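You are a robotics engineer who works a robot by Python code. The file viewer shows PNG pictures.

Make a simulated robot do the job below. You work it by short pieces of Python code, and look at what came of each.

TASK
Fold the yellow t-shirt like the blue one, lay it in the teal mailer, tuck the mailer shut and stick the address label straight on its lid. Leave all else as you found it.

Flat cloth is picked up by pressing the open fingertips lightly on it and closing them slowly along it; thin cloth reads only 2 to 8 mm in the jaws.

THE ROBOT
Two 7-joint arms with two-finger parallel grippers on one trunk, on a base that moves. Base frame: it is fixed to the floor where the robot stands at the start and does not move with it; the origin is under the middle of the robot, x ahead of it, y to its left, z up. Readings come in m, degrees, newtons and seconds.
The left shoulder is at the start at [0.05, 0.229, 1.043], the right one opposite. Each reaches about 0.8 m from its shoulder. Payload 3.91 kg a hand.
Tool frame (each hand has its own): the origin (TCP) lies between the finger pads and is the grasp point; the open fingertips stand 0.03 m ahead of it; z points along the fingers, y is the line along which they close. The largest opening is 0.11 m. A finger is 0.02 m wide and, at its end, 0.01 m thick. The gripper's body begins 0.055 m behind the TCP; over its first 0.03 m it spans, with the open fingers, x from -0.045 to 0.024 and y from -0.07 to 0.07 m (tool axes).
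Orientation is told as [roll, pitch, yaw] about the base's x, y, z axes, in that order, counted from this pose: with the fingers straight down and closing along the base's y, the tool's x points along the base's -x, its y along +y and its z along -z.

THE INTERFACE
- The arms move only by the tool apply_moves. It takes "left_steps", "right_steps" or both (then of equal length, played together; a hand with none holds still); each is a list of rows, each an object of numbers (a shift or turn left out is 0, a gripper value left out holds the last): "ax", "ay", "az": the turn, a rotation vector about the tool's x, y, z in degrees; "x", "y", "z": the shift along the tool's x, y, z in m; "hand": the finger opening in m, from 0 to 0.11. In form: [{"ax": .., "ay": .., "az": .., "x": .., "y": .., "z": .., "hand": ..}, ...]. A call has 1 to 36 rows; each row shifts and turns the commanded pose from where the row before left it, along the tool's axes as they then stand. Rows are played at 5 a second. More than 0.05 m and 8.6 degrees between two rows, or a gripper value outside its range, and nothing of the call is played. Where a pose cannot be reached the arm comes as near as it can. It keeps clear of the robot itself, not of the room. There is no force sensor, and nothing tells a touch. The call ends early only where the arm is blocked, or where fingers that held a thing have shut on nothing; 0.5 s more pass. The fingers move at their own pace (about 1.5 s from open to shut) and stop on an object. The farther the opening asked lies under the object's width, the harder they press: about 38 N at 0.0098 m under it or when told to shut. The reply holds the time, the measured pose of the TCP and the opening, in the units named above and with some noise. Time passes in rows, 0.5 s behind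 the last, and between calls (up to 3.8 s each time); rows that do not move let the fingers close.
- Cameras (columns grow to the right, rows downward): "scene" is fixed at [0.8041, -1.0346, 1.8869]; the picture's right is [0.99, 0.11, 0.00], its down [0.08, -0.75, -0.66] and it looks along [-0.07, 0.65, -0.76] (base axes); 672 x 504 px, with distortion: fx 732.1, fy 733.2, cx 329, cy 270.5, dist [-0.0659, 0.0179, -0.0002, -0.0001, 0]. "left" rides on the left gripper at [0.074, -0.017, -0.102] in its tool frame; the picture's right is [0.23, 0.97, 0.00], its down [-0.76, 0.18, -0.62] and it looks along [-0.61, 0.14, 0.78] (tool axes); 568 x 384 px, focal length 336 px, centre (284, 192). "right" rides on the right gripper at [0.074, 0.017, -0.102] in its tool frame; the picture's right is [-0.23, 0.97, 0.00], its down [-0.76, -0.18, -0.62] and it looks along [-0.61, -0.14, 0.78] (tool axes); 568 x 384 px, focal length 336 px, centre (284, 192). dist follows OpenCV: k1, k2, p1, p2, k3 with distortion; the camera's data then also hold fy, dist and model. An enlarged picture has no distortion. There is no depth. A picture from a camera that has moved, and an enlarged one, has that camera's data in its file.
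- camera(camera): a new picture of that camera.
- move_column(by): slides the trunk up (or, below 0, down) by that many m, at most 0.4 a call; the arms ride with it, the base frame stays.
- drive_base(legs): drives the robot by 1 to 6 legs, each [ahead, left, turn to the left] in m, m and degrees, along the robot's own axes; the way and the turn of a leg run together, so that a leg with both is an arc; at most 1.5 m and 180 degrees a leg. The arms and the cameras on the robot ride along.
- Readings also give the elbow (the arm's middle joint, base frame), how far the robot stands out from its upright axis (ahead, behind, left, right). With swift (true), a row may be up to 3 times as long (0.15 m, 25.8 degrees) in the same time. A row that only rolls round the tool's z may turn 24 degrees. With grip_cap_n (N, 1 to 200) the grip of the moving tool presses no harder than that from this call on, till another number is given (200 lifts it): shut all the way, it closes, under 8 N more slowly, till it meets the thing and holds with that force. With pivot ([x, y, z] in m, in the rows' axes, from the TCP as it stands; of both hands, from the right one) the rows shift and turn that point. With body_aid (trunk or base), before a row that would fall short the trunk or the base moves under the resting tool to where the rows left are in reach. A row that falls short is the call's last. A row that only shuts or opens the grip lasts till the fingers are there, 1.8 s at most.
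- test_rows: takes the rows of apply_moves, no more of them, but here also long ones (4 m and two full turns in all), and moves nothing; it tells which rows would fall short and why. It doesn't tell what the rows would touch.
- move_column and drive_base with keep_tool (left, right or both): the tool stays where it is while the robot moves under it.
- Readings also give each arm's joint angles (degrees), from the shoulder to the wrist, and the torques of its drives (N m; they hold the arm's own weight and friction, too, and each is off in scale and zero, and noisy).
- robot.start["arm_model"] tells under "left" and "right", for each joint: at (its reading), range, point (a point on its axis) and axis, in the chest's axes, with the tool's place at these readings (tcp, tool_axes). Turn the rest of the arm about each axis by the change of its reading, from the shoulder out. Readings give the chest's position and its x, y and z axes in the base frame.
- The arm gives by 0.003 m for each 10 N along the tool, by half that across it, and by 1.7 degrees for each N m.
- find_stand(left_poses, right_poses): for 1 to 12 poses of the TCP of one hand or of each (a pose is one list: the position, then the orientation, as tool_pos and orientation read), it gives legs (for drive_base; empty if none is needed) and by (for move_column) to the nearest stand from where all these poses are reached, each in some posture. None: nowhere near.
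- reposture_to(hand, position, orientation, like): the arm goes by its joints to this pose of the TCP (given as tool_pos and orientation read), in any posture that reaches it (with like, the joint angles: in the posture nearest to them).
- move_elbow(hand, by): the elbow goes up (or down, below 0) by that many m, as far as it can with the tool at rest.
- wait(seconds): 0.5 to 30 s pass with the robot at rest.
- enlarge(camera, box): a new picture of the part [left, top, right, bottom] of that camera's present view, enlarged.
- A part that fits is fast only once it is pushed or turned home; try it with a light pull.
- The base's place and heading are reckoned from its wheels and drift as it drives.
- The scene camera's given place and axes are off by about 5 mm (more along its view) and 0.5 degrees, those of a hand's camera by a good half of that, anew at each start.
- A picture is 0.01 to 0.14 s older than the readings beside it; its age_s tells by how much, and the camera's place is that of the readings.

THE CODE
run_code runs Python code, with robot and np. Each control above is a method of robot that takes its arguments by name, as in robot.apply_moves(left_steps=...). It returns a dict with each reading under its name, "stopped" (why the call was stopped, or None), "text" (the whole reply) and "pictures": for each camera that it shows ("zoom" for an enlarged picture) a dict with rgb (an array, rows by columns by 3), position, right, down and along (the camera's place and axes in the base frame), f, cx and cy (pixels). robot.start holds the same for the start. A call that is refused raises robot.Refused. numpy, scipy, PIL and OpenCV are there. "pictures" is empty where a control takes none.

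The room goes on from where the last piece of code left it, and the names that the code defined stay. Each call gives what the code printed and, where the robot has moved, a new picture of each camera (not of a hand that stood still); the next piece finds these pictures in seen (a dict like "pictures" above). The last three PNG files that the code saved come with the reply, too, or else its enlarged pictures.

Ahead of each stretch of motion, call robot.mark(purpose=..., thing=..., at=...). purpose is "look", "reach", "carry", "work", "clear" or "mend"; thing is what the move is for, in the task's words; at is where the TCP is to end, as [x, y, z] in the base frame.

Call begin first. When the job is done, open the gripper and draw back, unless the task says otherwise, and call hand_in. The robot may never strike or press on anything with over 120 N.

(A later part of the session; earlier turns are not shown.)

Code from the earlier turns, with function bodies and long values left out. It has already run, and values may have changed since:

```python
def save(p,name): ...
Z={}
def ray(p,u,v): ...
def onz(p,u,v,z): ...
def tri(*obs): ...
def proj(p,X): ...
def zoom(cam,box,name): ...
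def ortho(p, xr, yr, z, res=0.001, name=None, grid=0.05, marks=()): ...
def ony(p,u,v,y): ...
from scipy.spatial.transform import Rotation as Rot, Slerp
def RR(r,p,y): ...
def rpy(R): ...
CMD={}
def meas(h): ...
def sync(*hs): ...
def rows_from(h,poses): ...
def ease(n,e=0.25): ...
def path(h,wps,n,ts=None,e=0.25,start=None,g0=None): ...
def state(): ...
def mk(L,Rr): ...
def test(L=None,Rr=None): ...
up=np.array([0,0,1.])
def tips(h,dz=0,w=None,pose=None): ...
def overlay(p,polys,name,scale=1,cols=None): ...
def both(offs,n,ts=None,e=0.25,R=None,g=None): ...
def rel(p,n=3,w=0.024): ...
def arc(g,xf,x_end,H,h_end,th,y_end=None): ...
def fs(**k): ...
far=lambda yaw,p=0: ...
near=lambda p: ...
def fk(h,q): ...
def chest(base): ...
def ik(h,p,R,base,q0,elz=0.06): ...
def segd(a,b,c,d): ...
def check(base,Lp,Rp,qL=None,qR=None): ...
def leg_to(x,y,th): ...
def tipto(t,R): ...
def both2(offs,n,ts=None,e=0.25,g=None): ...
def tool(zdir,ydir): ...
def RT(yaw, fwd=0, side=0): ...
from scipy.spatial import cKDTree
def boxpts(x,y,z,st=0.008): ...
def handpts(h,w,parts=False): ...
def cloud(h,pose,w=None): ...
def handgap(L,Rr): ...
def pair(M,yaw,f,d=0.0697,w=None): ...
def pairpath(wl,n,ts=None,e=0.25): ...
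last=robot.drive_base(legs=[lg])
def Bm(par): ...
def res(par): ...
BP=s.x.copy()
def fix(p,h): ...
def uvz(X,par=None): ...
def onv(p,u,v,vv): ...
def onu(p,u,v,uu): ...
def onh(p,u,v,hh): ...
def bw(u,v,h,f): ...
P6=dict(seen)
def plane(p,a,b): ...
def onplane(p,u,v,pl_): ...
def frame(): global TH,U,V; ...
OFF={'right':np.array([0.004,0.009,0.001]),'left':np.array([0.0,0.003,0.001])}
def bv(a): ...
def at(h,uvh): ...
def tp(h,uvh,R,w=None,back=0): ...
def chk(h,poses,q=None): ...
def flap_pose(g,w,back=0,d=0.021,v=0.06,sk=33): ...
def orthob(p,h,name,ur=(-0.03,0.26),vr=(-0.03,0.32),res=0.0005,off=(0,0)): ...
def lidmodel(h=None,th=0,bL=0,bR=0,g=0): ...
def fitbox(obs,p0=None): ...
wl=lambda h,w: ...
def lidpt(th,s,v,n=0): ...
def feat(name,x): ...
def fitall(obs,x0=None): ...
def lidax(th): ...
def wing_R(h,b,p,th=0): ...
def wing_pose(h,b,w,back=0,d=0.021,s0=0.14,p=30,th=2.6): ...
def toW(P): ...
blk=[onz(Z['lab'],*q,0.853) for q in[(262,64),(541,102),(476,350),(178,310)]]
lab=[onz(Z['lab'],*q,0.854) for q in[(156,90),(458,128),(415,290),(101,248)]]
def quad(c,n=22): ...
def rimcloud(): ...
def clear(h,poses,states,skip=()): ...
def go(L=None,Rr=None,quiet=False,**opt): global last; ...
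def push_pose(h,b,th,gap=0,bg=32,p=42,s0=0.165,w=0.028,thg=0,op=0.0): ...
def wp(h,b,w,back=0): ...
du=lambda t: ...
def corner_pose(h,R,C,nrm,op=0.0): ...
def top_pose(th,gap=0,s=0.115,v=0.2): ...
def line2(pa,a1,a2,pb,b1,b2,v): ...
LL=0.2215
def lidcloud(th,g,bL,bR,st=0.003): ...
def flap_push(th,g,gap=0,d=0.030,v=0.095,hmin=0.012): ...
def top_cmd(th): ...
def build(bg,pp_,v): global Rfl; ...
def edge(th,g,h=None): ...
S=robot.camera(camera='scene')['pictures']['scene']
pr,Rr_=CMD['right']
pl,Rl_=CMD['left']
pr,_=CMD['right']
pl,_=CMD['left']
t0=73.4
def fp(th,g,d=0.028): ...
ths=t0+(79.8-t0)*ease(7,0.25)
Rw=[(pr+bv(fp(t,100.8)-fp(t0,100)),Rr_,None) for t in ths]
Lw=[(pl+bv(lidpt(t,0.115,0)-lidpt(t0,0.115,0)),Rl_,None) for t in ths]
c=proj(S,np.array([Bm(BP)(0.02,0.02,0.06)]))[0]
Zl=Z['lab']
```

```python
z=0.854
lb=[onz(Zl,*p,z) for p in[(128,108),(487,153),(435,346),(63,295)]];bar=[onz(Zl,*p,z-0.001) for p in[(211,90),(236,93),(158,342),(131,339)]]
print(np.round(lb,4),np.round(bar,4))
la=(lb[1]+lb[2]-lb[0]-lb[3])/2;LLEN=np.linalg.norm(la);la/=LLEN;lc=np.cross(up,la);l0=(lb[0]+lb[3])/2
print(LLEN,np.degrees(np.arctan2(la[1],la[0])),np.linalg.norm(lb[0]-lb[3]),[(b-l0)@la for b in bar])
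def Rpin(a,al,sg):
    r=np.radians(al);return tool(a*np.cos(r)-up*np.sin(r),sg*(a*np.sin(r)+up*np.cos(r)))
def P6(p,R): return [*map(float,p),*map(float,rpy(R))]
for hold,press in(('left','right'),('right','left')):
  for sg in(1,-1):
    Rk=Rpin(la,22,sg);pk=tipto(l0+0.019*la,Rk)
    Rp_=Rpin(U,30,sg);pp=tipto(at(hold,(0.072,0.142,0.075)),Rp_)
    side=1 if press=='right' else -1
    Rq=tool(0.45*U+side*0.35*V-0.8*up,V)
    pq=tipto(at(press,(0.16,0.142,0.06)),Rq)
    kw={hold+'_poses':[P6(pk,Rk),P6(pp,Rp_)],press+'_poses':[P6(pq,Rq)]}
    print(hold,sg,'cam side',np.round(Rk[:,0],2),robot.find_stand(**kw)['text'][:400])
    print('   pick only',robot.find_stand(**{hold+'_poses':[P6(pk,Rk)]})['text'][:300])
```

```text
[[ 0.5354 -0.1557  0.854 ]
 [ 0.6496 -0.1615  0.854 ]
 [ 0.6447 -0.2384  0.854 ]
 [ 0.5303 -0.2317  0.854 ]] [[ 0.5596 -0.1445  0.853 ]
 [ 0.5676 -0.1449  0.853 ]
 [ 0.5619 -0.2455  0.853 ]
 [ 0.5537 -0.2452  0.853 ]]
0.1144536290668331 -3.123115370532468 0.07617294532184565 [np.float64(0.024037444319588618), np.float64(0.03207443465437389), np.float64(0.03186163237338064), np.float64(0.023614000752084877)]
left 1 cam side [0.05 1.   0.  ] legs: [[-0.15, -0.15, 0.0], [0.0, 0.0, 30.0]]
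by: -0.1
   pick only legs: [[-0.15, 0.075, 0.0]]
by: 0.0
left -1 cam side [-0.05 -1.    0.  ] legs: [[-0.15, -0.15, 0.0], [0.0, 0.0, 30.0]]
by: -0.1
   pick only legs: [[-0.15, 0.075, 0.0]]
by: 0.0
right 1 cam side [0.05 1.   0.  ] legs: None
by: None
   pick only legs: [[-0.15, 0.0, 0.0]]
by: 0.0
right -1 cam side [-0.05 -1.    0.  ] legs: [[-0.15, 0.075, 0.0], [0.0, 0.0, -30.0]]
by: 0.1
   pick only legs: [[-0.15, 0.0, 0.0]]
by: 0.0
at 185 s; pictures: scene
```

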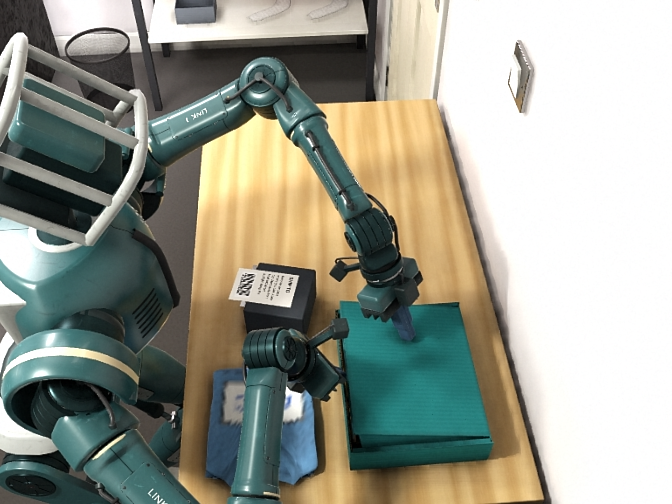

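```python
b0=np.array(last['robot x, y, heading']);hd=np.array([np.cos(np.radians(b0[2])),np.sin(np.radians(b0[2]))]);lf=np.array([-hd[1],hd[0]])
def stand(a,l=0,t=0,z=1.042): return (*(b0[:2]+a*hd+l*lf),b0[2]+t,z)
def show(h,pose,b,q0,name):
    q,e,pts=ik(h,pose[0],pose[1],b,q0);c,C=chest(b)
    print(f'  {name} {h}',np.round(q),round(e,1),'elb',np.round(C.T@(pts[3]-c),2),'wr',np.round(C.T@(pts[5]-c),2));return q
ql=np.array(last['left_joint angles']);qr=np.array(last['right_joint angles'])
for hold,press,sg in(('left','right',1),('left','right',-1),('right','left',-1),('right','left',1)):
    print(hold,sg)
    Rk=Rpin(la,25,sg);pk=tipto(l0+0.019*la,Rk)
    Rp_=Rpin(U,32,sg);pp=tipto(at(hold,(0.072,0.142,0.075)),Rp_)
    q0=ql if hold=='left' else qr
    for a in(-0.18,-0.24,-0.3):q=show(hold,(pk,Rk),stand(a),q0,f'pick {a}')
    for a in(-0.05,-0.12,-0.18):show(hold,(pp,Rp_),stand(a),q,f'place {a}')
```

```text
left 1
  pick -0.18 left [  95.   44. -121.  143.    2.  -81.   17.] 4.1 elb [0.29 0.43 0.01] wr [ 0.25  0.15 -0.1 ]
  pick -0.24 left [ 103.   41. -127.  133.    6.  -69.   21.] 0.0 elb [0.29 0.42 0.05] wr [ 0.3   0.15 -0.09]
  pick -0.3 left [ 103.   39. -124.  121.    9.  -59.   18.] 0.0 elb [0.3  0.41 0.04] wr [ 0.36  0.15 -0.09]
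  place -0.05 left [  96.   -4. -108.   93.   37.  -84.   18.] 0.0 elb [0.36 0.19 0.03] wr [ 0.36 -0.09 -0.07]
  place -0.12 left [  95.   -5. -109.   77.   39.  -72.   11.] 0.0 elb [0.36 0.18 0.02] wr [ 0.43 -0.09 -0.07]
  place -0.18 left [  94.   -9. -111.   60.   42.  -62.    2.] 0.0 elb [0.35 0.16 0.01] wr [ 0.49 -0.09 -0.07]
left -1
  pick -0.18 left [ -7.  -8. -23. 143. 163.  73. -91.] 16.5 elb [ 0.03  0.18 -0.31] wr [ 0.24  0.13 -0.1 ]
  pick -0.24 left [ 111.   37. -146.  132.  163.   66.   42.] 40.9 elb [0.29 0.41 0.08] wr [ 0.3   0.19 -0.13]
  pick -0.3 left [ 113.   34. -146.  120.  163.   54.   48.] 42.8 elb [0.3  0.39 0.09] wr [ 0.36  0.19 -0.13]
  place -0.05 left [ 44. -10. -58.  93. 163.  94. -34.] 0.0 elb [ 0.27  0.16 -0.21] wr [ 0.36 -0.09 -0.07]
  place -0.12 left [ 48. -14. -49.  78. 163.  82. -39.] 0.0 elb [ 0.28  0.14 -0.19] wr [ 0.43 -0.09 -0.07]
  place -0.18 left [ 54. -18. -43.  60. 163.  71. -41.] 0.0 elb [ 0.29  0.12 -0.16] wr [ 0.49 -0.09 -0.07]
right -1
  pick -0.18 right [  70.  -10.  -83.   96. -163.  114.  171.] 76.4 elb [ 0.33 -0.16 -0.1 ] wr [ 0.29  0.14 -0.04]
  pick -0.24 right [  73.  -11.  -83.   86. -163.  110.  171.] 61.3 elb [ 0.34 -0.15 -0.09] wr [ 0.33  0.15 -0.05]
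  pick -0.3 right [  75.  -12.  -84.   74. -163.  100.  171.] 49.1 elb [ 0.34 -0.15 -0.08] wr [ 0.39  0.15 -0.06]
  place -0.05 right [  70.   33.  -81.  118. -163.   87.  171.] 1.7 elb [ 0.3  -0.38 -0.09] wr [ 0.36 -0.09 -0.07]
  place -0.12 right [  77.   30.  -87.  103. -158.   75.  171.] 0.0 elb [ 0.32 -0.37 -0.06] wr [ 0.43 -0.09 -0.07]
  place -0.18 right [  84.   25.  -94.   88. -152.   63.  171.] 0.0 elb [ 0.34 -0.34 -0.03] wr [ 0.49 -0.09 -0.07]
right 1
  pick -0.18 right [  90.  -18. -107.   96. -144.  114.   34.] 0.0 elb [ 0.34 -0.12 -0.01] wr [ 0.24  0.15 -0.1 ]
  pick -0.24 right [  90.  -15. -107.   88. -147.  105.   27.] 0.0 elb [ 0.34 -0.13 -0.01] wr [ 0.3   0.15 -0.1 ]
  pick -0.3 right [  89.  -14. -107.   77. -149.   96.   21.] 0.0 elb [ 0.35 -0.13 -0.01] wr [ 0.36  0.15 -0.1 ]
  place -0.05 right [  97.   31. -111.  118. -153.   78.   14.] 0.0 elb [ 0.32 -0.37  0.03] wr [ 0.36 -0.09 -0.07]
  place -0.12 right [  97.   28. -111.  103. -150.   67.    8.] 0.0 elb [ 0.33 -0.36  0.03] wr [ 0.43 -0.09 -0.07]
  place -0.18 right [  96.   23. -111.   88. -147.   58.    2.] 0.0 elb [ 0.34 -0.33  0.02] wr [ 0.49 -0.09 -0.07]
at 185 s; pictures: none, as the robot has not moved
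```

```python
pr,Rr_=CMD['right'];pl,Rl_=CMD['left'];t0=79.8
Rq=tool(0.26*U-0.966*up,-V)
pw=tipto(at('right',(0.02,0.0,0.17)),Rq)
Rw=path('right',[(pr+bv([-0.011,-0.002,0.003]),None,0.0),(pr+bv([-0.012,-0.02,0.04]),None,0.0),(pw,Rq,0.03)],12,ts=[0.25,0.5,1.0])
ths=np.r_[t0,t0,t0+(90.5-t0)*ease(10,0.25)]
Lw=[(pl+bv(lidpt(t,0.115,0)-lidpt(t0,0.115,0)),Rl_,None) for t in ths]
print(np.round(ths,1));test(Lw,Rw);print(handgap(Lw,Rw))
chk('right',Rw[2::3])
clear('right',Rw[1:],[(t,95,90,90) for t in ths[1:]])
```

```text
[79.8 79.8 80.3 81.2 82.5 83.8 85.2 86.5 87.8 89.1 90.  90.5]
left_steps 12 max step 0.0026 0.0
right_steps 12 max step 0.0319 7.78
every row is in reach
[0.037, 0.04, 0.045, 0.049, 0.062, 0.064, 0.068, 0.075, 0.081, 0.088, 0.101, 0.11]
right [  85.   51.  -87.  136. -123.   70.   57.] 0.0 elbow [-0.1633 -0.2201  0.2408] wrist [-0.1172  0.0769  0.2474]
right [ 101.   56.  -95.  137. -112.   65.   56.] 0.0 elbow [-0.1841 -0.2357  0.294 ] wrist [-0.119   0.0577  0.2855]
right [ 115.   55. -100.  127.  -91.   77.   60.] 0.0 elbow [-0.1963 -0.2342  0.3392] wrist [-0.08    0.0429  0.3484]
right [ 123.   55. -106.  115.  -81.   85.   58.] 0.0 elbow [-0.2085 -0.2349  0.3602] wrist [-0.0323  0.0076  0.3835]
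right {('fing', 'lid'): (0.0153, 3), ('fing', 'flap'): (0.0023, 0), ('fing', 'rim'): (0.0082, 0)}
at 185 s; pictures: scene
```

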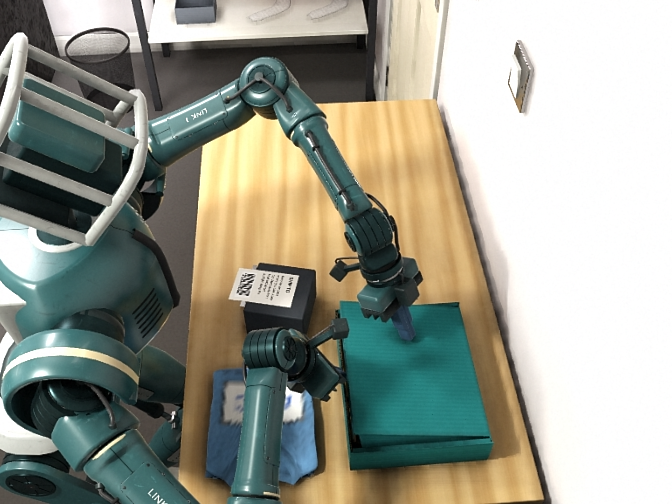

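```python
robot.mark(purpose='work',thing='teal mailer lid',at=list(map(float,Lw[-1][0])))
go(Lw,Rw)
zoom('scene',[325,285,515,475],'a')
```

```text
left [ 0.8441 -0.2812  0.8742] [0.0, -24.1, -31.0] w 0.0 err mm [-0.6 -1.   2.8] deg 0.1
   q [114.6, 9.5, -122.3, 87.1, 105.0, -44.4, 30.7] tq [12.45, -0.16, 3.4, 0.69, 0.27, 0.25, 0.1] elb [0.6, -0.0259, 1.161]
right [ 0.792  -0.4922  0.982 ] [-0.1, 14.9, -169.1] w 0.0286 err mm [-0.6 -0.3  0.5] deg 0.3
   q [89.5, 53.7, -65.2, 114.9, -93.1, 104.7, 58.4] tq [9.84, -0.69, 6.22, 0.13, -0.37, -0.28, -0.12] elb [0.648, -0.7609, 1.049]
t 187.5 base [0.3198, -0.3464, 10.7] chest [0.3181, -0.3462, 1.0421] stopped None
at 188 s; pictures: scene, right, left, z_a.png
```

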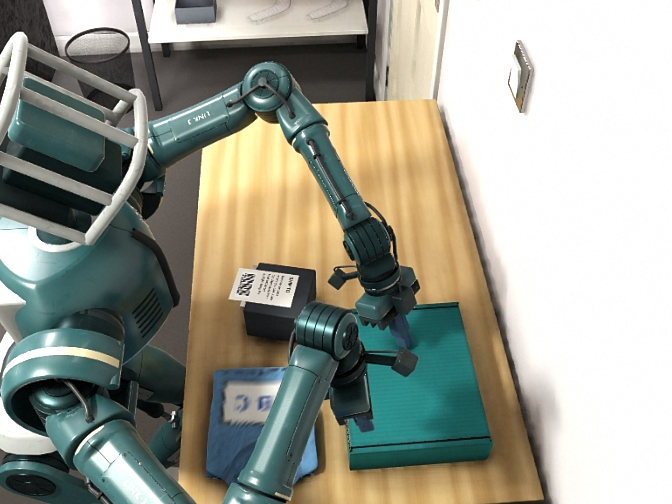

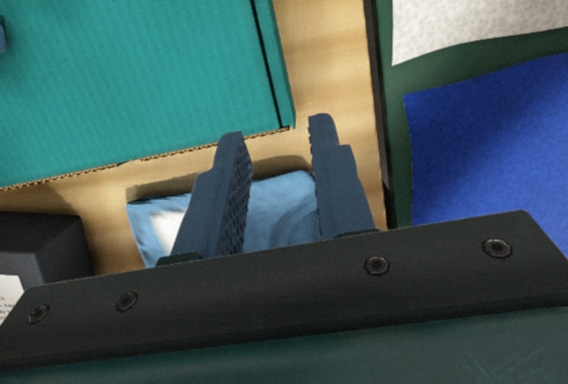

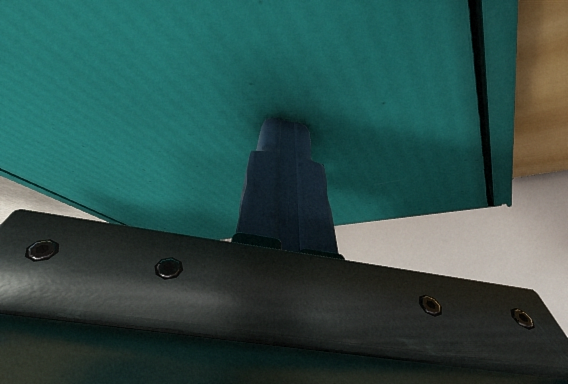

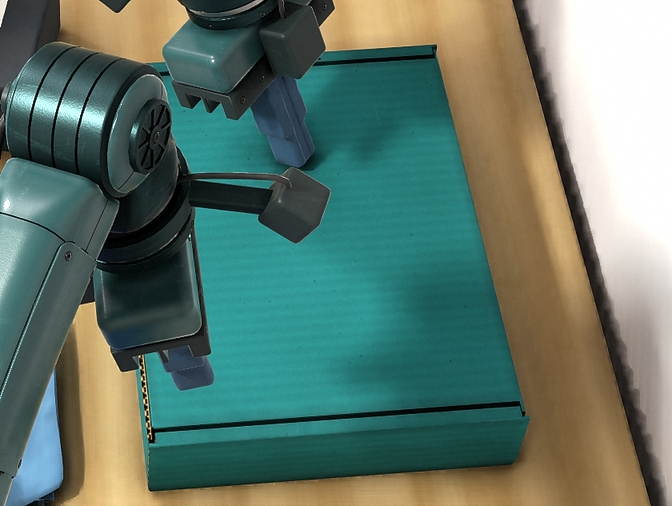

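```python
c=proj(S,np.array([Bm(BP)(0.02,0.02,0.06)]))[0]
Zs0=zoom('scene',[int(c[0]-30),int(c[1]-30),int(c[0]+50),int(c[1]+35)],'a')
zoom('right',[100,60,320,210],'d')
# left: pose at the present stand that the drive will carry to the pre-grasp over the label
AL=25;Rk=Rpin(la,AL,1);DB=0.24
hd3=np.r_[hd,0]
pre=tipto(l0-0.035*la+0.075*up,Rk)      # after the drive
pnow=pre+DB*hd3
print(pre,pnow,uvz(pnow))
pl,Rl_=CMD['left']
Rmid=Slerp([0,1],Rot.from_matrix(np.array([Rl_,Rk])))(0.08).as_matrix()
Lw=path('left',[(pl+bv([-0.005,0.002,0.03]),Rmid,0.0),(pnow,Rk,0.034)],16,ts=[0.17,1.0])
print(Rot.from_matrix(Rl_.T@Rk).magnitude()*57.3)
test(Lw);chk('left',Lw[3::3]);print(handgap(Lw,[CMD['right']]*16))
clear('left',Lw[2:],[(90,90,90,90)]*14)
print([round(float(cloud('left',p)[:,2].min()),3) for p in Lw])
```

```text
[ 0.4707 -0.1903  0.9417] [ 0.7066 -0.1458  0.9417] [-0.0032  0.3637  0.1602]
80.3321539791396
left_steps 16 max step 0.0256 6.77
left hand would fall short: row 15, 16 (row 15: joint 4 at its end (1 is at the shoulder); short by 0.009 m and 2.0 degrees; the last pose is in reach with the trunk moved by 0.1 m; with body_aid the robot looks for a place from which the rows are in reach)
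left [ 112.   13. -113.   91.   92.  -54.   32.] 0.0 elbow [-0.0861  0.5184  0.3705] wrist [0.0291 0.2519 0.2924]
left [ 111.   17. -107.  103.   72.  -63.   31.] 0.0 elbow [-0.0886  0.5421  0.3634] wrist [-0.0211  0.2574  0.2942]
left [ 109.   26. -105.  120.   53.  -72.   27.] 0.0 elbow [-0.0993  0.5861  0.3503] wrist [-0.0785  0.2941  0.2818]
left [ 108.   40. -108.  138.   33.  -77.   17.] 0.0 elbow [-0.1316  0.651   0.3317] wrist [-0.1387  0.3597  0.2573]
left [  12.  -22.  -11.  143.  -11.  -95. -107.] 18.3 elbow [-0.2942  0.3481 -0.0153] wrist [-0.1518  0.3979  0.2448]
[0.107, 0.104, 0.1, 0.098, 0.1, 0.107, 0.117, 0.127, 0.14, 0.157, 0.177, 0.197, 0.218, 0.236, 0.25, 0.258]
left {}
[0.844, 0.852, 0.863, 0.871, 0.877, 0.882, 0.886, 0.89, 0.894, 0.897, 0.9, 0.902, 0.903, 0.904, 0.902, 0.901]
at 188 s; pictures: scene, z_a.png, z_d.png
```

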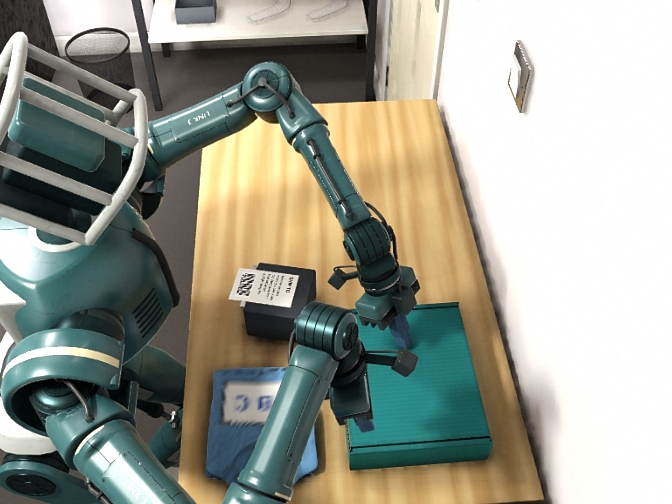

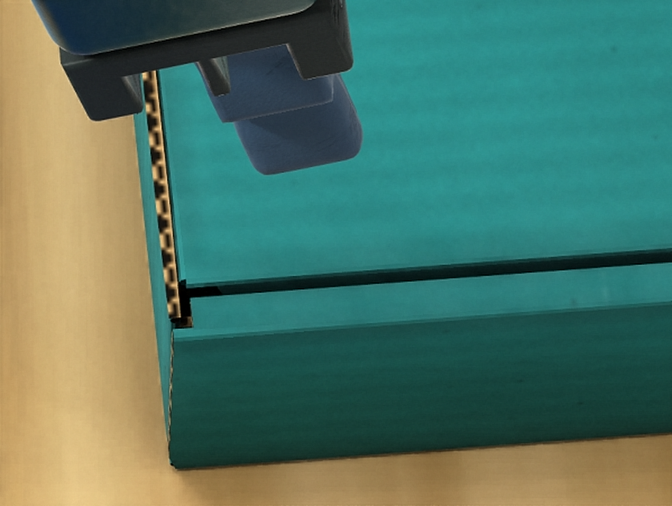

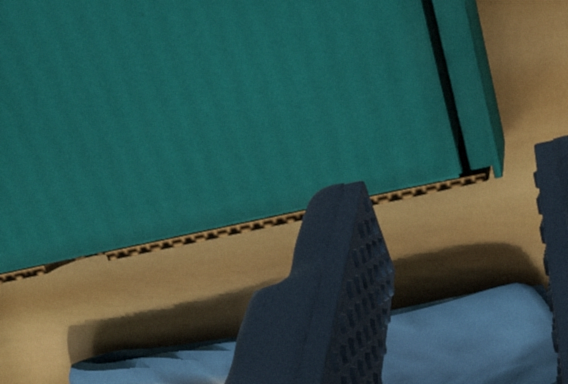

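```python
S0=robot.start['pictures']['scene']
print({k:v for k,v in last.items() if 'stand' in k or 'out' in k});print(last['text'])
def foot(b,r=(0.3,0.35,0.3)):
    c,C=chest((*b[:3],0));return np.array([c+C@np.array([x,y,0]) for x,y in[(r[0],r[2]),(r[0],-r[2]),(-r[1],-r[2]),(-r[1],r[2]),(r[0],r[2])]])
overlay(S0,[foot(stand(0)),foot(stand(-0.28,0.05))],'o.png',2,['red','yellow'])
```

```text
{"left joints allow a turn about the tool's z of": [200.0, -160.0], "right joints allow a turn about the tool's z of": [110.0, -230.0], 'stands out': [0.57, 0.3, 0.33, 0.54]}
t: 187.5
left_tool_pos: [0.8441, -0.2812, 0.8742]
left_orientation: [0.0, -24.1, -31.0]
left_gripper_width: 0.0
left_joint angles: [114.6, 9.5, -122.3, 87.1, 105.0, -44.4, 30.7]
left_joint torques: [12.45, -0.16, 3.4, 0.69, 0.27, 0.25, 0.1]
left_elbow: [0.6, -0.0259, 1.161]
right_tool_pos: [0.792, -0.4922, 0.982]
right_orientation: [-0.1, 14.9, -169.1]
right_gripper_width: 0.0286
right_joint angles: [89.5, 53.7, -65.2, 114.9, -93.1, 104.7, 58.4]
right_joint torques: [9.84, -0.69, 6.22, 0.13, -0.37, -0.28, -0.12]
right_elbow: [0.648, -0.7609, 1.049]
left joints allow a turn about the tool's z of: [200.0, -160.0]
right joints allow a turn about the tool's z of: [110.0, -230.0]
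trunk travel left (down, up): [-0.262, 0.241]
robot x, y, heading: [0.3198, -0.3464, 10.7]
stands out: [0.57, 0.3, 0.33, 0.54]
chest position: [0.3181, -0.3462, 1.0421]
chest axes: [[0.9834, 0.1817, 0.0004], [-0.1817, 0.9834, 0.0], [-0.0004, 0.0, 1.0]]
at 188 s; pictures: o.png
```

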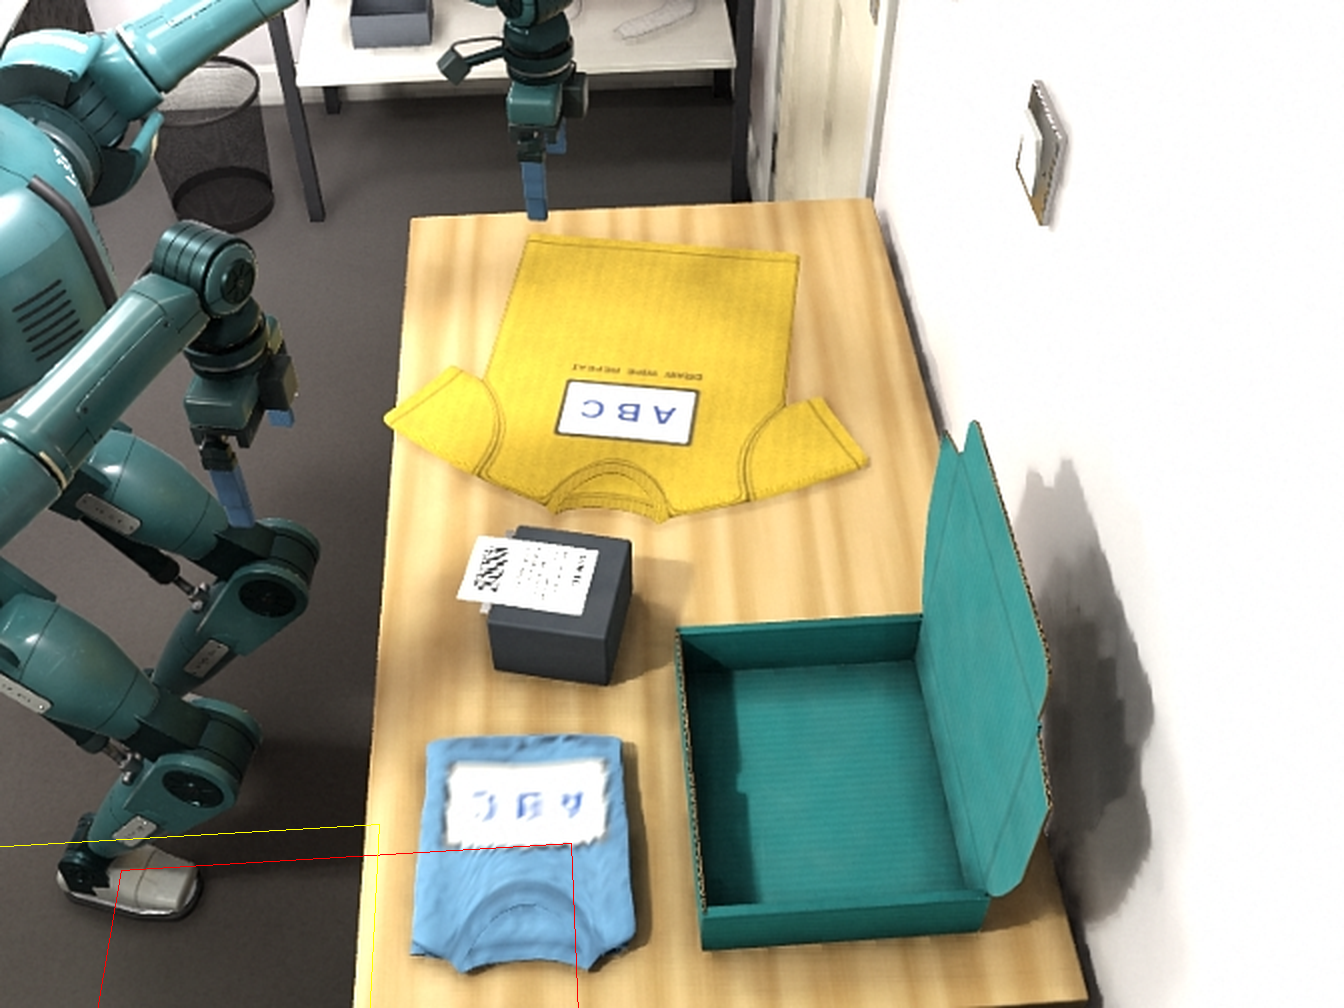

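```python
LEG=(-0.27,0.08)
lf3=np.r_[lf,0]
pnow=pre-LEG[0]*hd3-LEG[1]*lf3
print(uvz(pnow))
Lw=path('left',[(pl+bv([-0.005,0.002,0.03]),Rmid,0.0),(pnow,Rk,0.034)],15,ts=[0.17,1.0])
test(Lw);q=chk('left',Lw[2::3]);print(handgap(Lw,[CMD['right']]*15))
show('left',(tipto(l0+0.019*la,Rk),Rk),stand(*LEG),q,'pick');show('left',(tipto(l0-0.025*la,Rk),Rk),stand(*LEG),q,'pre')
```

```text
[0.0268 0.2837 0.1602]
left_steps 15 max step 0.0147 7.24
every row is in reach
left [ 112.   13. -113.   89.   95.  -53.   32.] 0.0 elbow [-0.0842  0.5173  0.3659] wrist [0.0378 0.2539 0.2876]
left [ 111.   15. -108.   99.   76.  -62.   31.] 0.0 elbow [-0.0858  0.5303  0.3634] wrist [-0.0079  0.248   0.295 ]
left [ 109.   20. -105.  112.   57.  -71.   27.] 0.0 elbow [-0.0882  0.5533  0.353 ] wrist [-0.0608  0.2619  0.2842]
left [ 106.   26. -106.  127.   37.  -78.   20.] 0.0 elbow [-0.0955  0.587   0.3365] wrist [-0.1132  0.297   0.2591]
left [ 104.   31. -108.  134.   25.  -81.   13.] 0.0 elbow [-0.1038  0.6122  0.3208] wrist [-0.1404  0.3248  0.2405]
[0.107, 0.103, 0.099, 0.098, 0.1, 0.105, 0.112, 0.117, 0.125, 0.136, 0.148, 0.157, 0.166, 0.173, 0.177]
  pick left [  94.   27. -114.  121.   13.  -73.   15.] 0.0 elb [0.33 0.35 0.01] wr [ 0.33  0.07 -0.09]
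  pre left [  94.   29. -115.  130.   11.  -80.   18.] 0.0 elb [0.33 0.36 0.01] wr [ 0.29  0.08 -0.09]
at 188 s; pictures: scene
```

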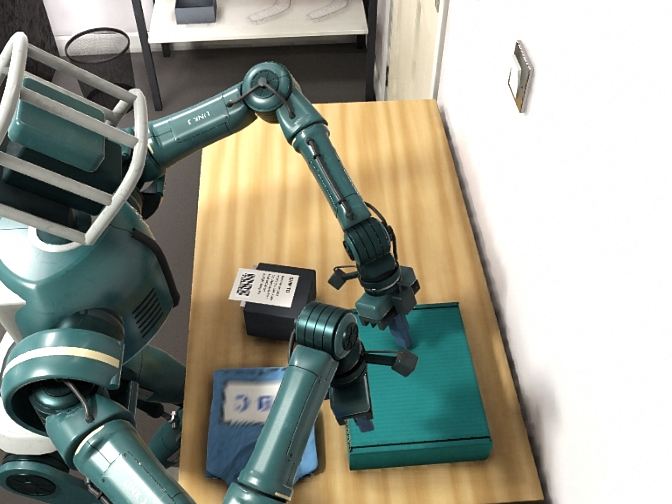

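```python
robot.mark(purpose='clear',thing='teal mailer lid',at=list(map(float,Lw[-1][0])))
go(Lw)
c=proj(S,np.array([Bm(BP)(0.02,0.02,0.06)]))[0]
zoom('scene',[int(c[0]-30),int(c[1]-30),int(c[0]+50),int(c[1]+35)],'a')
```

```text
left [ 0.7502 -0.2194  0.9422] [65.1, 0.0, -93.0] w 0.034 err mm [-0.7 -0.6  0.5] deg 0.2
   q [130.3, 17.6, -131.4, 134.9, 29.4, -68.6, 39.3] tq [10.77, 1.03, 3.8, -0.44, -0.52, -0.56, 0.1] elb [0.5449, 0.0089, 1.225]
right [ 0.7921 -0.4919  0.9818] [-0.1, 15.1, -169.0] w 0.0286 err mm [-0.5  0.   0.3] deg 0.4
   q [89.6, 53.7, -65.0, 115.0, -93.1, 104.8, 58.4] tq [10.22, -1.34, 6.27, -0.36, -0.27, -0.25, -0.11] elb [0.648, -0.761, 1.0481]
t 191.0 base [0.3198, -0.3464, 10.7] chest [0.3186, -0.3464, 1.041] stopped None
at 191 s; pictures: scene, left, z_a.png
```

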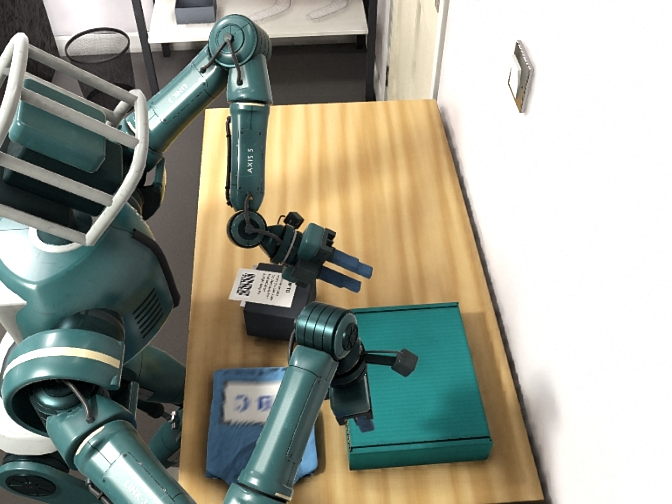

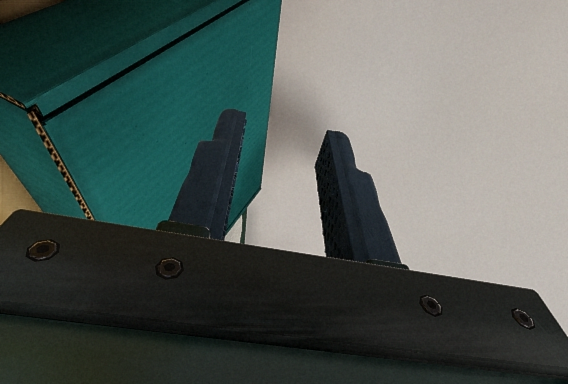

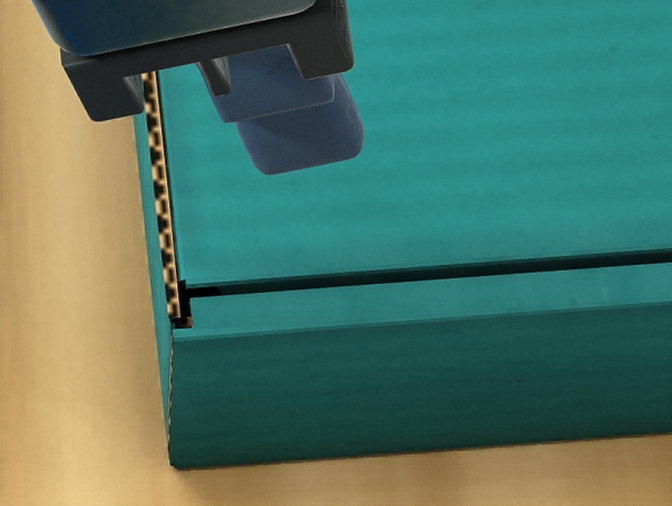

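```python
robot.mark(purpose='reach',thing='address label',at=list(map(float,pre)))
last=robot.drive_base(legs=[[LEG[0],LEG[1],0.0]]);sync();state()
zoom('scene',[190,230,340,342],'a')
```

```text
left [ 0.4691 -0.1892  0.9418] [65.0, -0.1, -93.0] w 0.034 err mm [0. 0. 0.] deg 0.0
   q [130.3, 17.5, -131.4, 134.8, 29.5, -68.6, 39.4] tq [10.99, 1.24, 3.9, -0.09, -0.58, -0.49, 0.06] elb [0.265, 0.0389, 1.2249]
right [ 0.5109 -0.4617  0.9826] [-0.1, 15.1, -169.1] w 0.0286 err mm [0. 0. 0.] deg 0.0
   q [89.6, 53.6, -65.0, 114.8, -93.1, 104.8, 58.3] tq [9.69, -0.89, 6.19, -0.22, -0.23, -0.26, -0.11] elb [0.366, -0.731, 1.0481]
t 193.2 base [0.041, -0.3171, 10.3] chest [0.0375, -0.3154, 1.041] stopped None
at 193 s; pictures: scene, right, left, z_a.png
```

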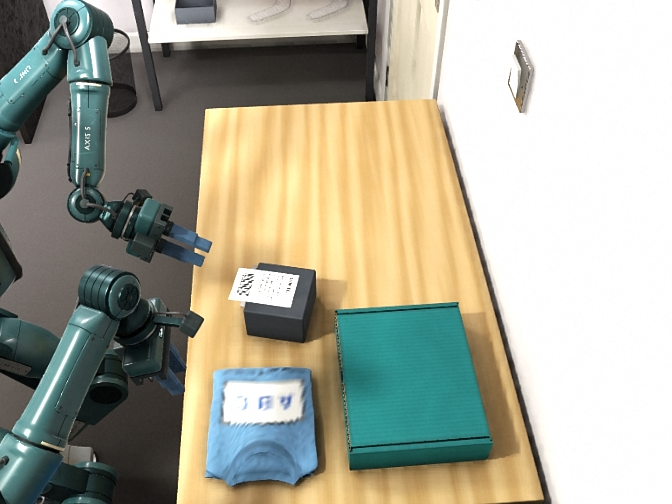

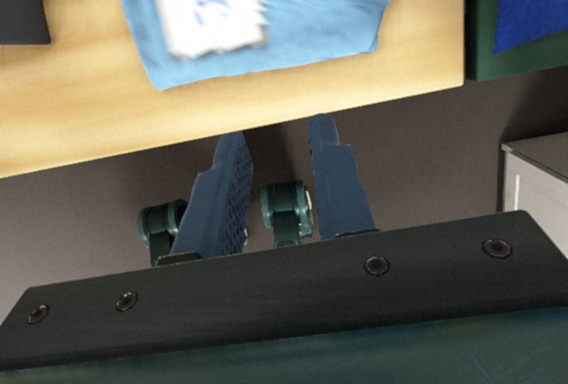

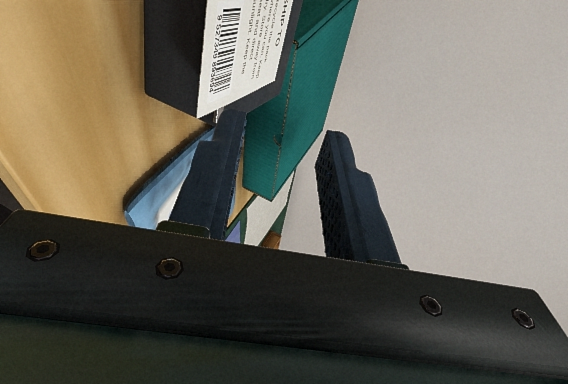

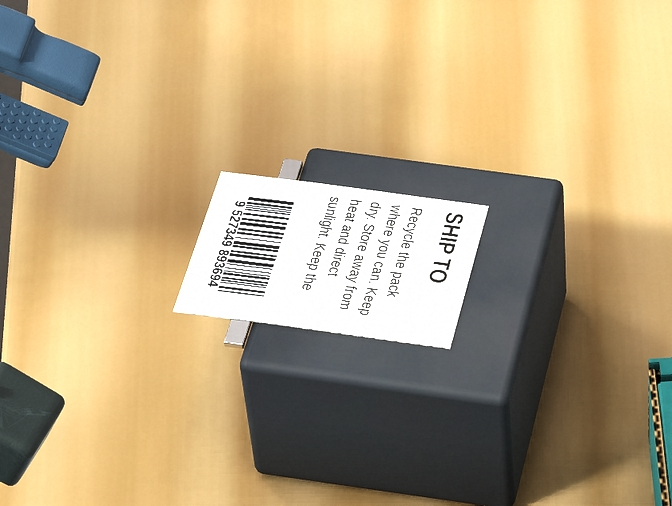

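```python
Za=Z['a'];S=seen['scene'];Lp=fix(seen['left'],'left')
zoom('left',[130,0,330,136],'l');Zl1=fix(Z['l'],'left')
overlay(Zl1,[np.array(lb+lb[:1])+bv(OFF['left']),np.array(bar+bar[:1])+bv(OFF['left'])],'o.png',2)
zoom('scene',[300,290,520,480],'m')
```

```text
at 193 s; pictures: z_l.png, o.png, z_m.png
```

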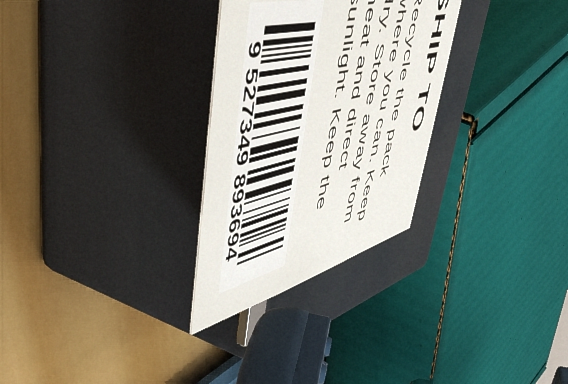

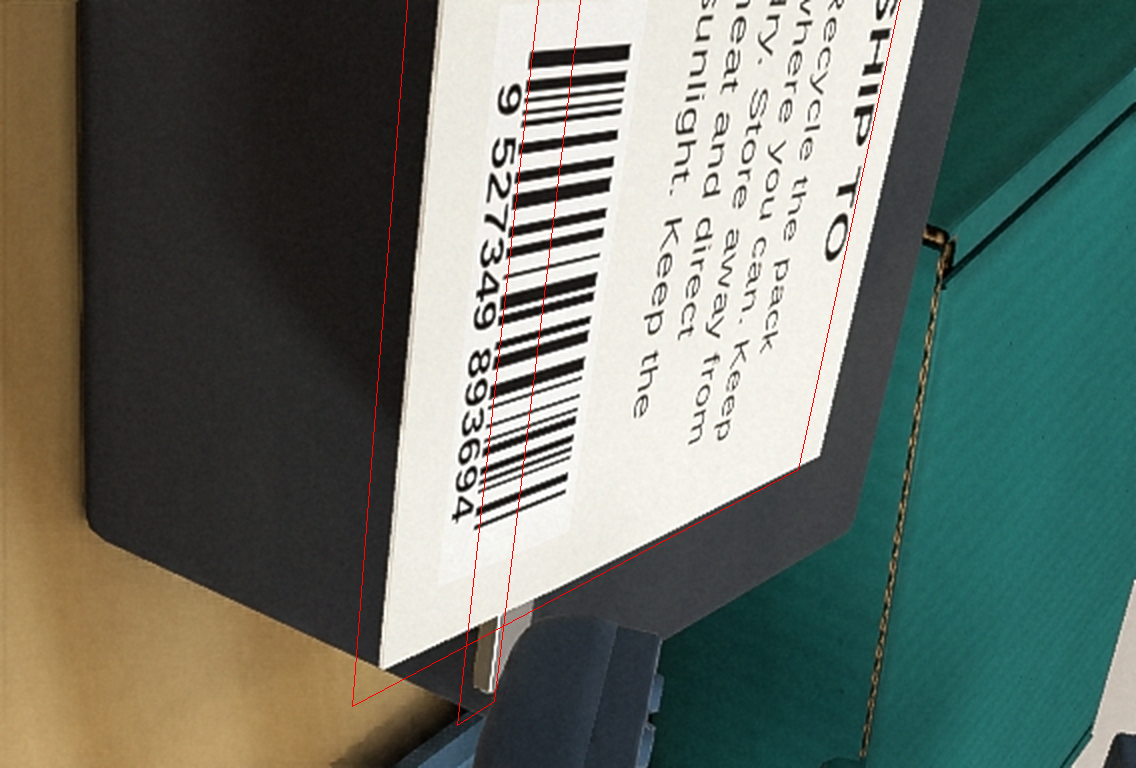

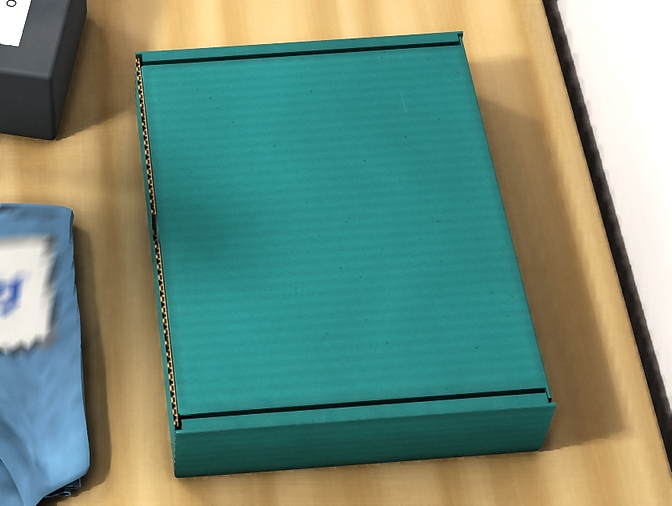

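```python
for n,a,b in(('near right',(173,313),(191.5,333.5)),('far right',(450,349),(410,228))):
    X,e=tri((Za,*a),(Zl1,*b));print(n,X,e)
for z in(0.854,0.856,0.858,0.860):
    print(z,[np.round(onz(Zl1,*p,z)[:2],4) for p in[(191.5,333.5),(410,228),(219,0)]],'scene',[np.round(onz(Za,*p,z)[:2],4) for p in[(173,313),(450,349),(221,171),(489,206)]], 'bar',np.round(onz(Zl1,246,345,z-0.0005),4))
# fingertips in the scene picture as a check of the frame offset
overlay(Za,tips('left'),'o.png',2)
overlay(Zl1,lidmodel('left',90,90,90,90)[-1:]+tips('left'),'o2.png',2)
```

```text
near right [ 0.5327 -0.2296  0.8541] [0.0036, 0.0036]
far right [ 0.646  -0.2368  0.8558] [0.0028, 0.0028]
0.854 [array([ 0.537 , -0.2286]), array([ 0.655 , -0.2383]), array([ 0.541 , -0.1591])] scene [array([ 0.5305, -0.2327]), array([ 0.6445, -0.2384]), array([ 0.5351, -0.1554]), array([ 0.6496, -0.1619])] bar [ 0.5617 -0.2425  0.8535]
0.856 [array([ 0.5342, -0.2265]), array([ 0.6501, -0.2361]), array([ 0.5381, -0.1582])] scene [array([ 0.531 , -0.2343]), array([ 0.6449, -0.24  ]), array([ 0.5356, -0.1571]), array([ 0.6499, -0.1636])] bar [ 0.5585 -0.2403  0.8555]
0.858 [array([ 0.5314, -0.2245]), array([ 0.6453, -0.2339]), array([ 0.5352, -0.1574])] scene [array([ 0.5316, -0.2358]), array([ 0.6452, -0.2415]), array([ 0.5362, -0.1588]), array([ 0.6502, -0.1653])] bar [ 0.5552 -0.238   0.8575]
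0.86 [array([ 0.5285, -0.2224]), array([ 0.6404, -0.2316]), array([ 0.5323, -0.1565])] scene [array([ 0.5321, -0.2374]), array([ 0.6455, -0.243 ]), array([ 0.5367, -0.1605]), array([ 0.6505, -0.167 ])] bar [ 0.552  -0.2357  0.8595]
at 193 s; pictures: o.png, o2.png
```

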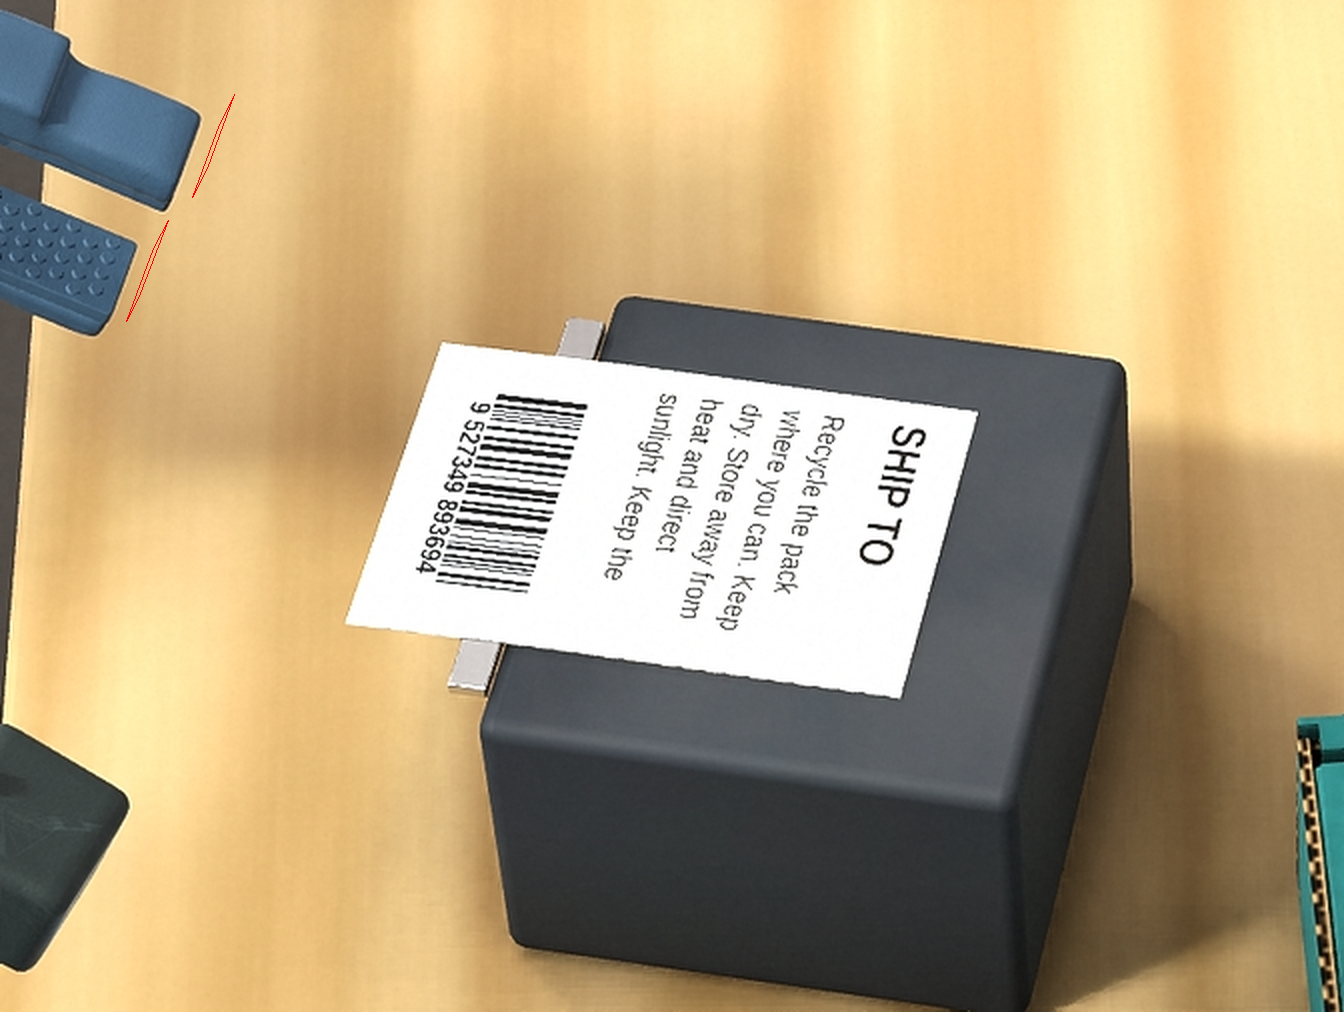

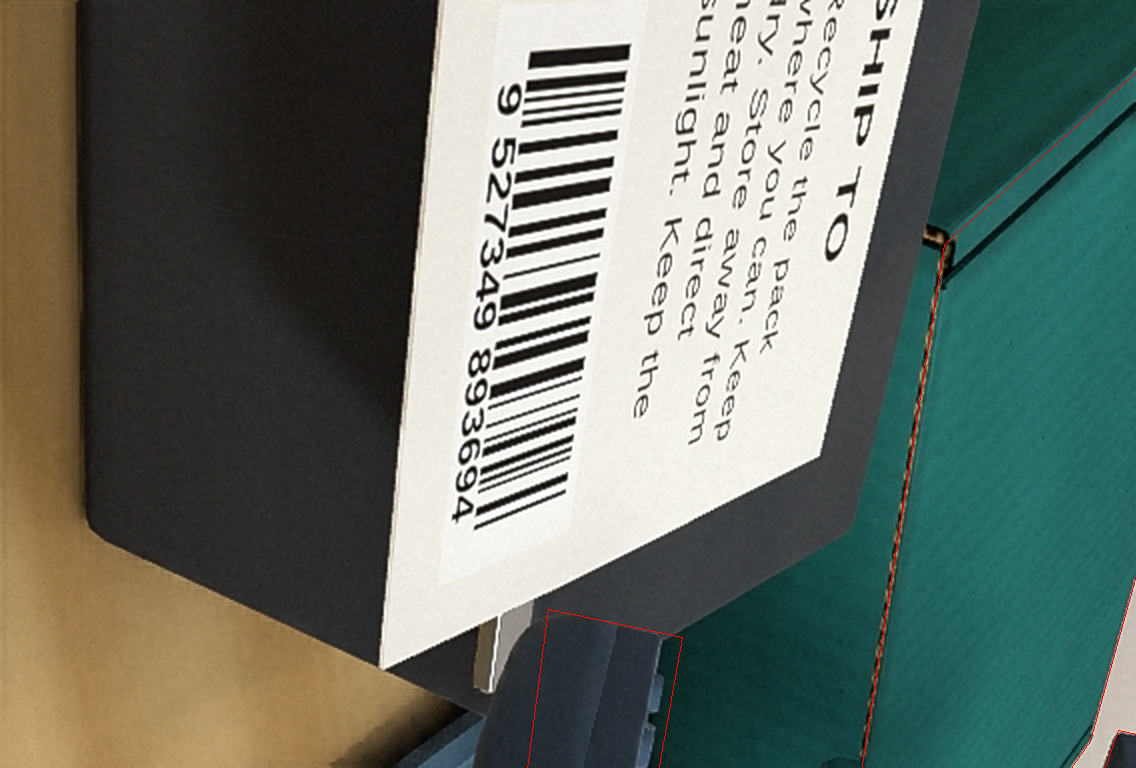

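```python
l0a=np.array([0.5365,-0.1892,0.8558])
Rk=Rpin(la,19,1);GD=0.017
pk=tipto(l0a+GD*la,Rk)
Lw=path('left',[(tipto(l0a-0.018*la+0.014*up,Rk),Rk,0.032),(pk,Rk,0.03)],11,ts=[0.62,1.0])
test(Lw)
E=np.r_[quad([np.array(p)+[0.005,0.005,0.0015] for p in lb])];T=cKDTree(E)
print([round(float(T.query(cloud('left',p))[0].min()),3) for p in Lw],[round(float(cloud('left',p)[:,2].min()),3) for p in Lw])
```

```text
left_steps 11 max step 0.0137 1.07
every row is in reach
[0.069, 0.061, 0.052, 0.044, 0.035, 0.028, 0.022, 0.015, 0.012, 0.011, 0.01] [0.896, 0.885, 0.87, 0.857, 0.845, 0.836, 0.829, 0.824, 0.82, 0.818, 0.817]
at 193 s; pictures: scene
```

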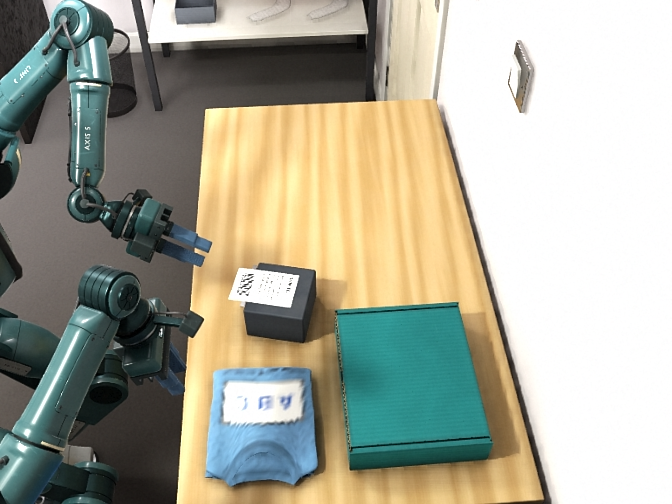

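```python
robot.mark(purpose='reach',thing='address label',at=list(map(float,pk)))
go(Lw)
zoom('scene',[200,245,320,335],'a')
zoom('left',[170,20,400,220],'l')
```

```text
left [ 0.5253 -0.189   0.8657] [70.8, -0.2, -92.9] w 0.0309 err mm [ 0.1 -0.4  0.1] deg 0.4
   q [101.9, 22.0, -125.9, 120.7, 6.8, -74.7, 29.8] tq [12.56, 0.04, 5.13, 1.36, -0.66, -0.3, 0.04] elb [0.3109, 0.0711, 1.091]
right [ 0.5104 -0.4615  0.9823] [-0.1, 15.1, -169.1] w 0.0286 err mm [-0.5  0.2 -0.3] deg 0.0
   q [89.5, 53.6, -65.1, 114.9, -93.2, 104.7, 58.3] tq [9.89, -0.41, 6.29, -0.12, -0.26, -0.24, -0.11] elb [0.3659, -0.7312, 1.0489]
t 195.8 base [0.038, -0.3169, 10.4] chest [0.0367, -0.3155, 1.042] stopped None
at 196 s; pictures: scene, left, z_a.png, z_l.png
```

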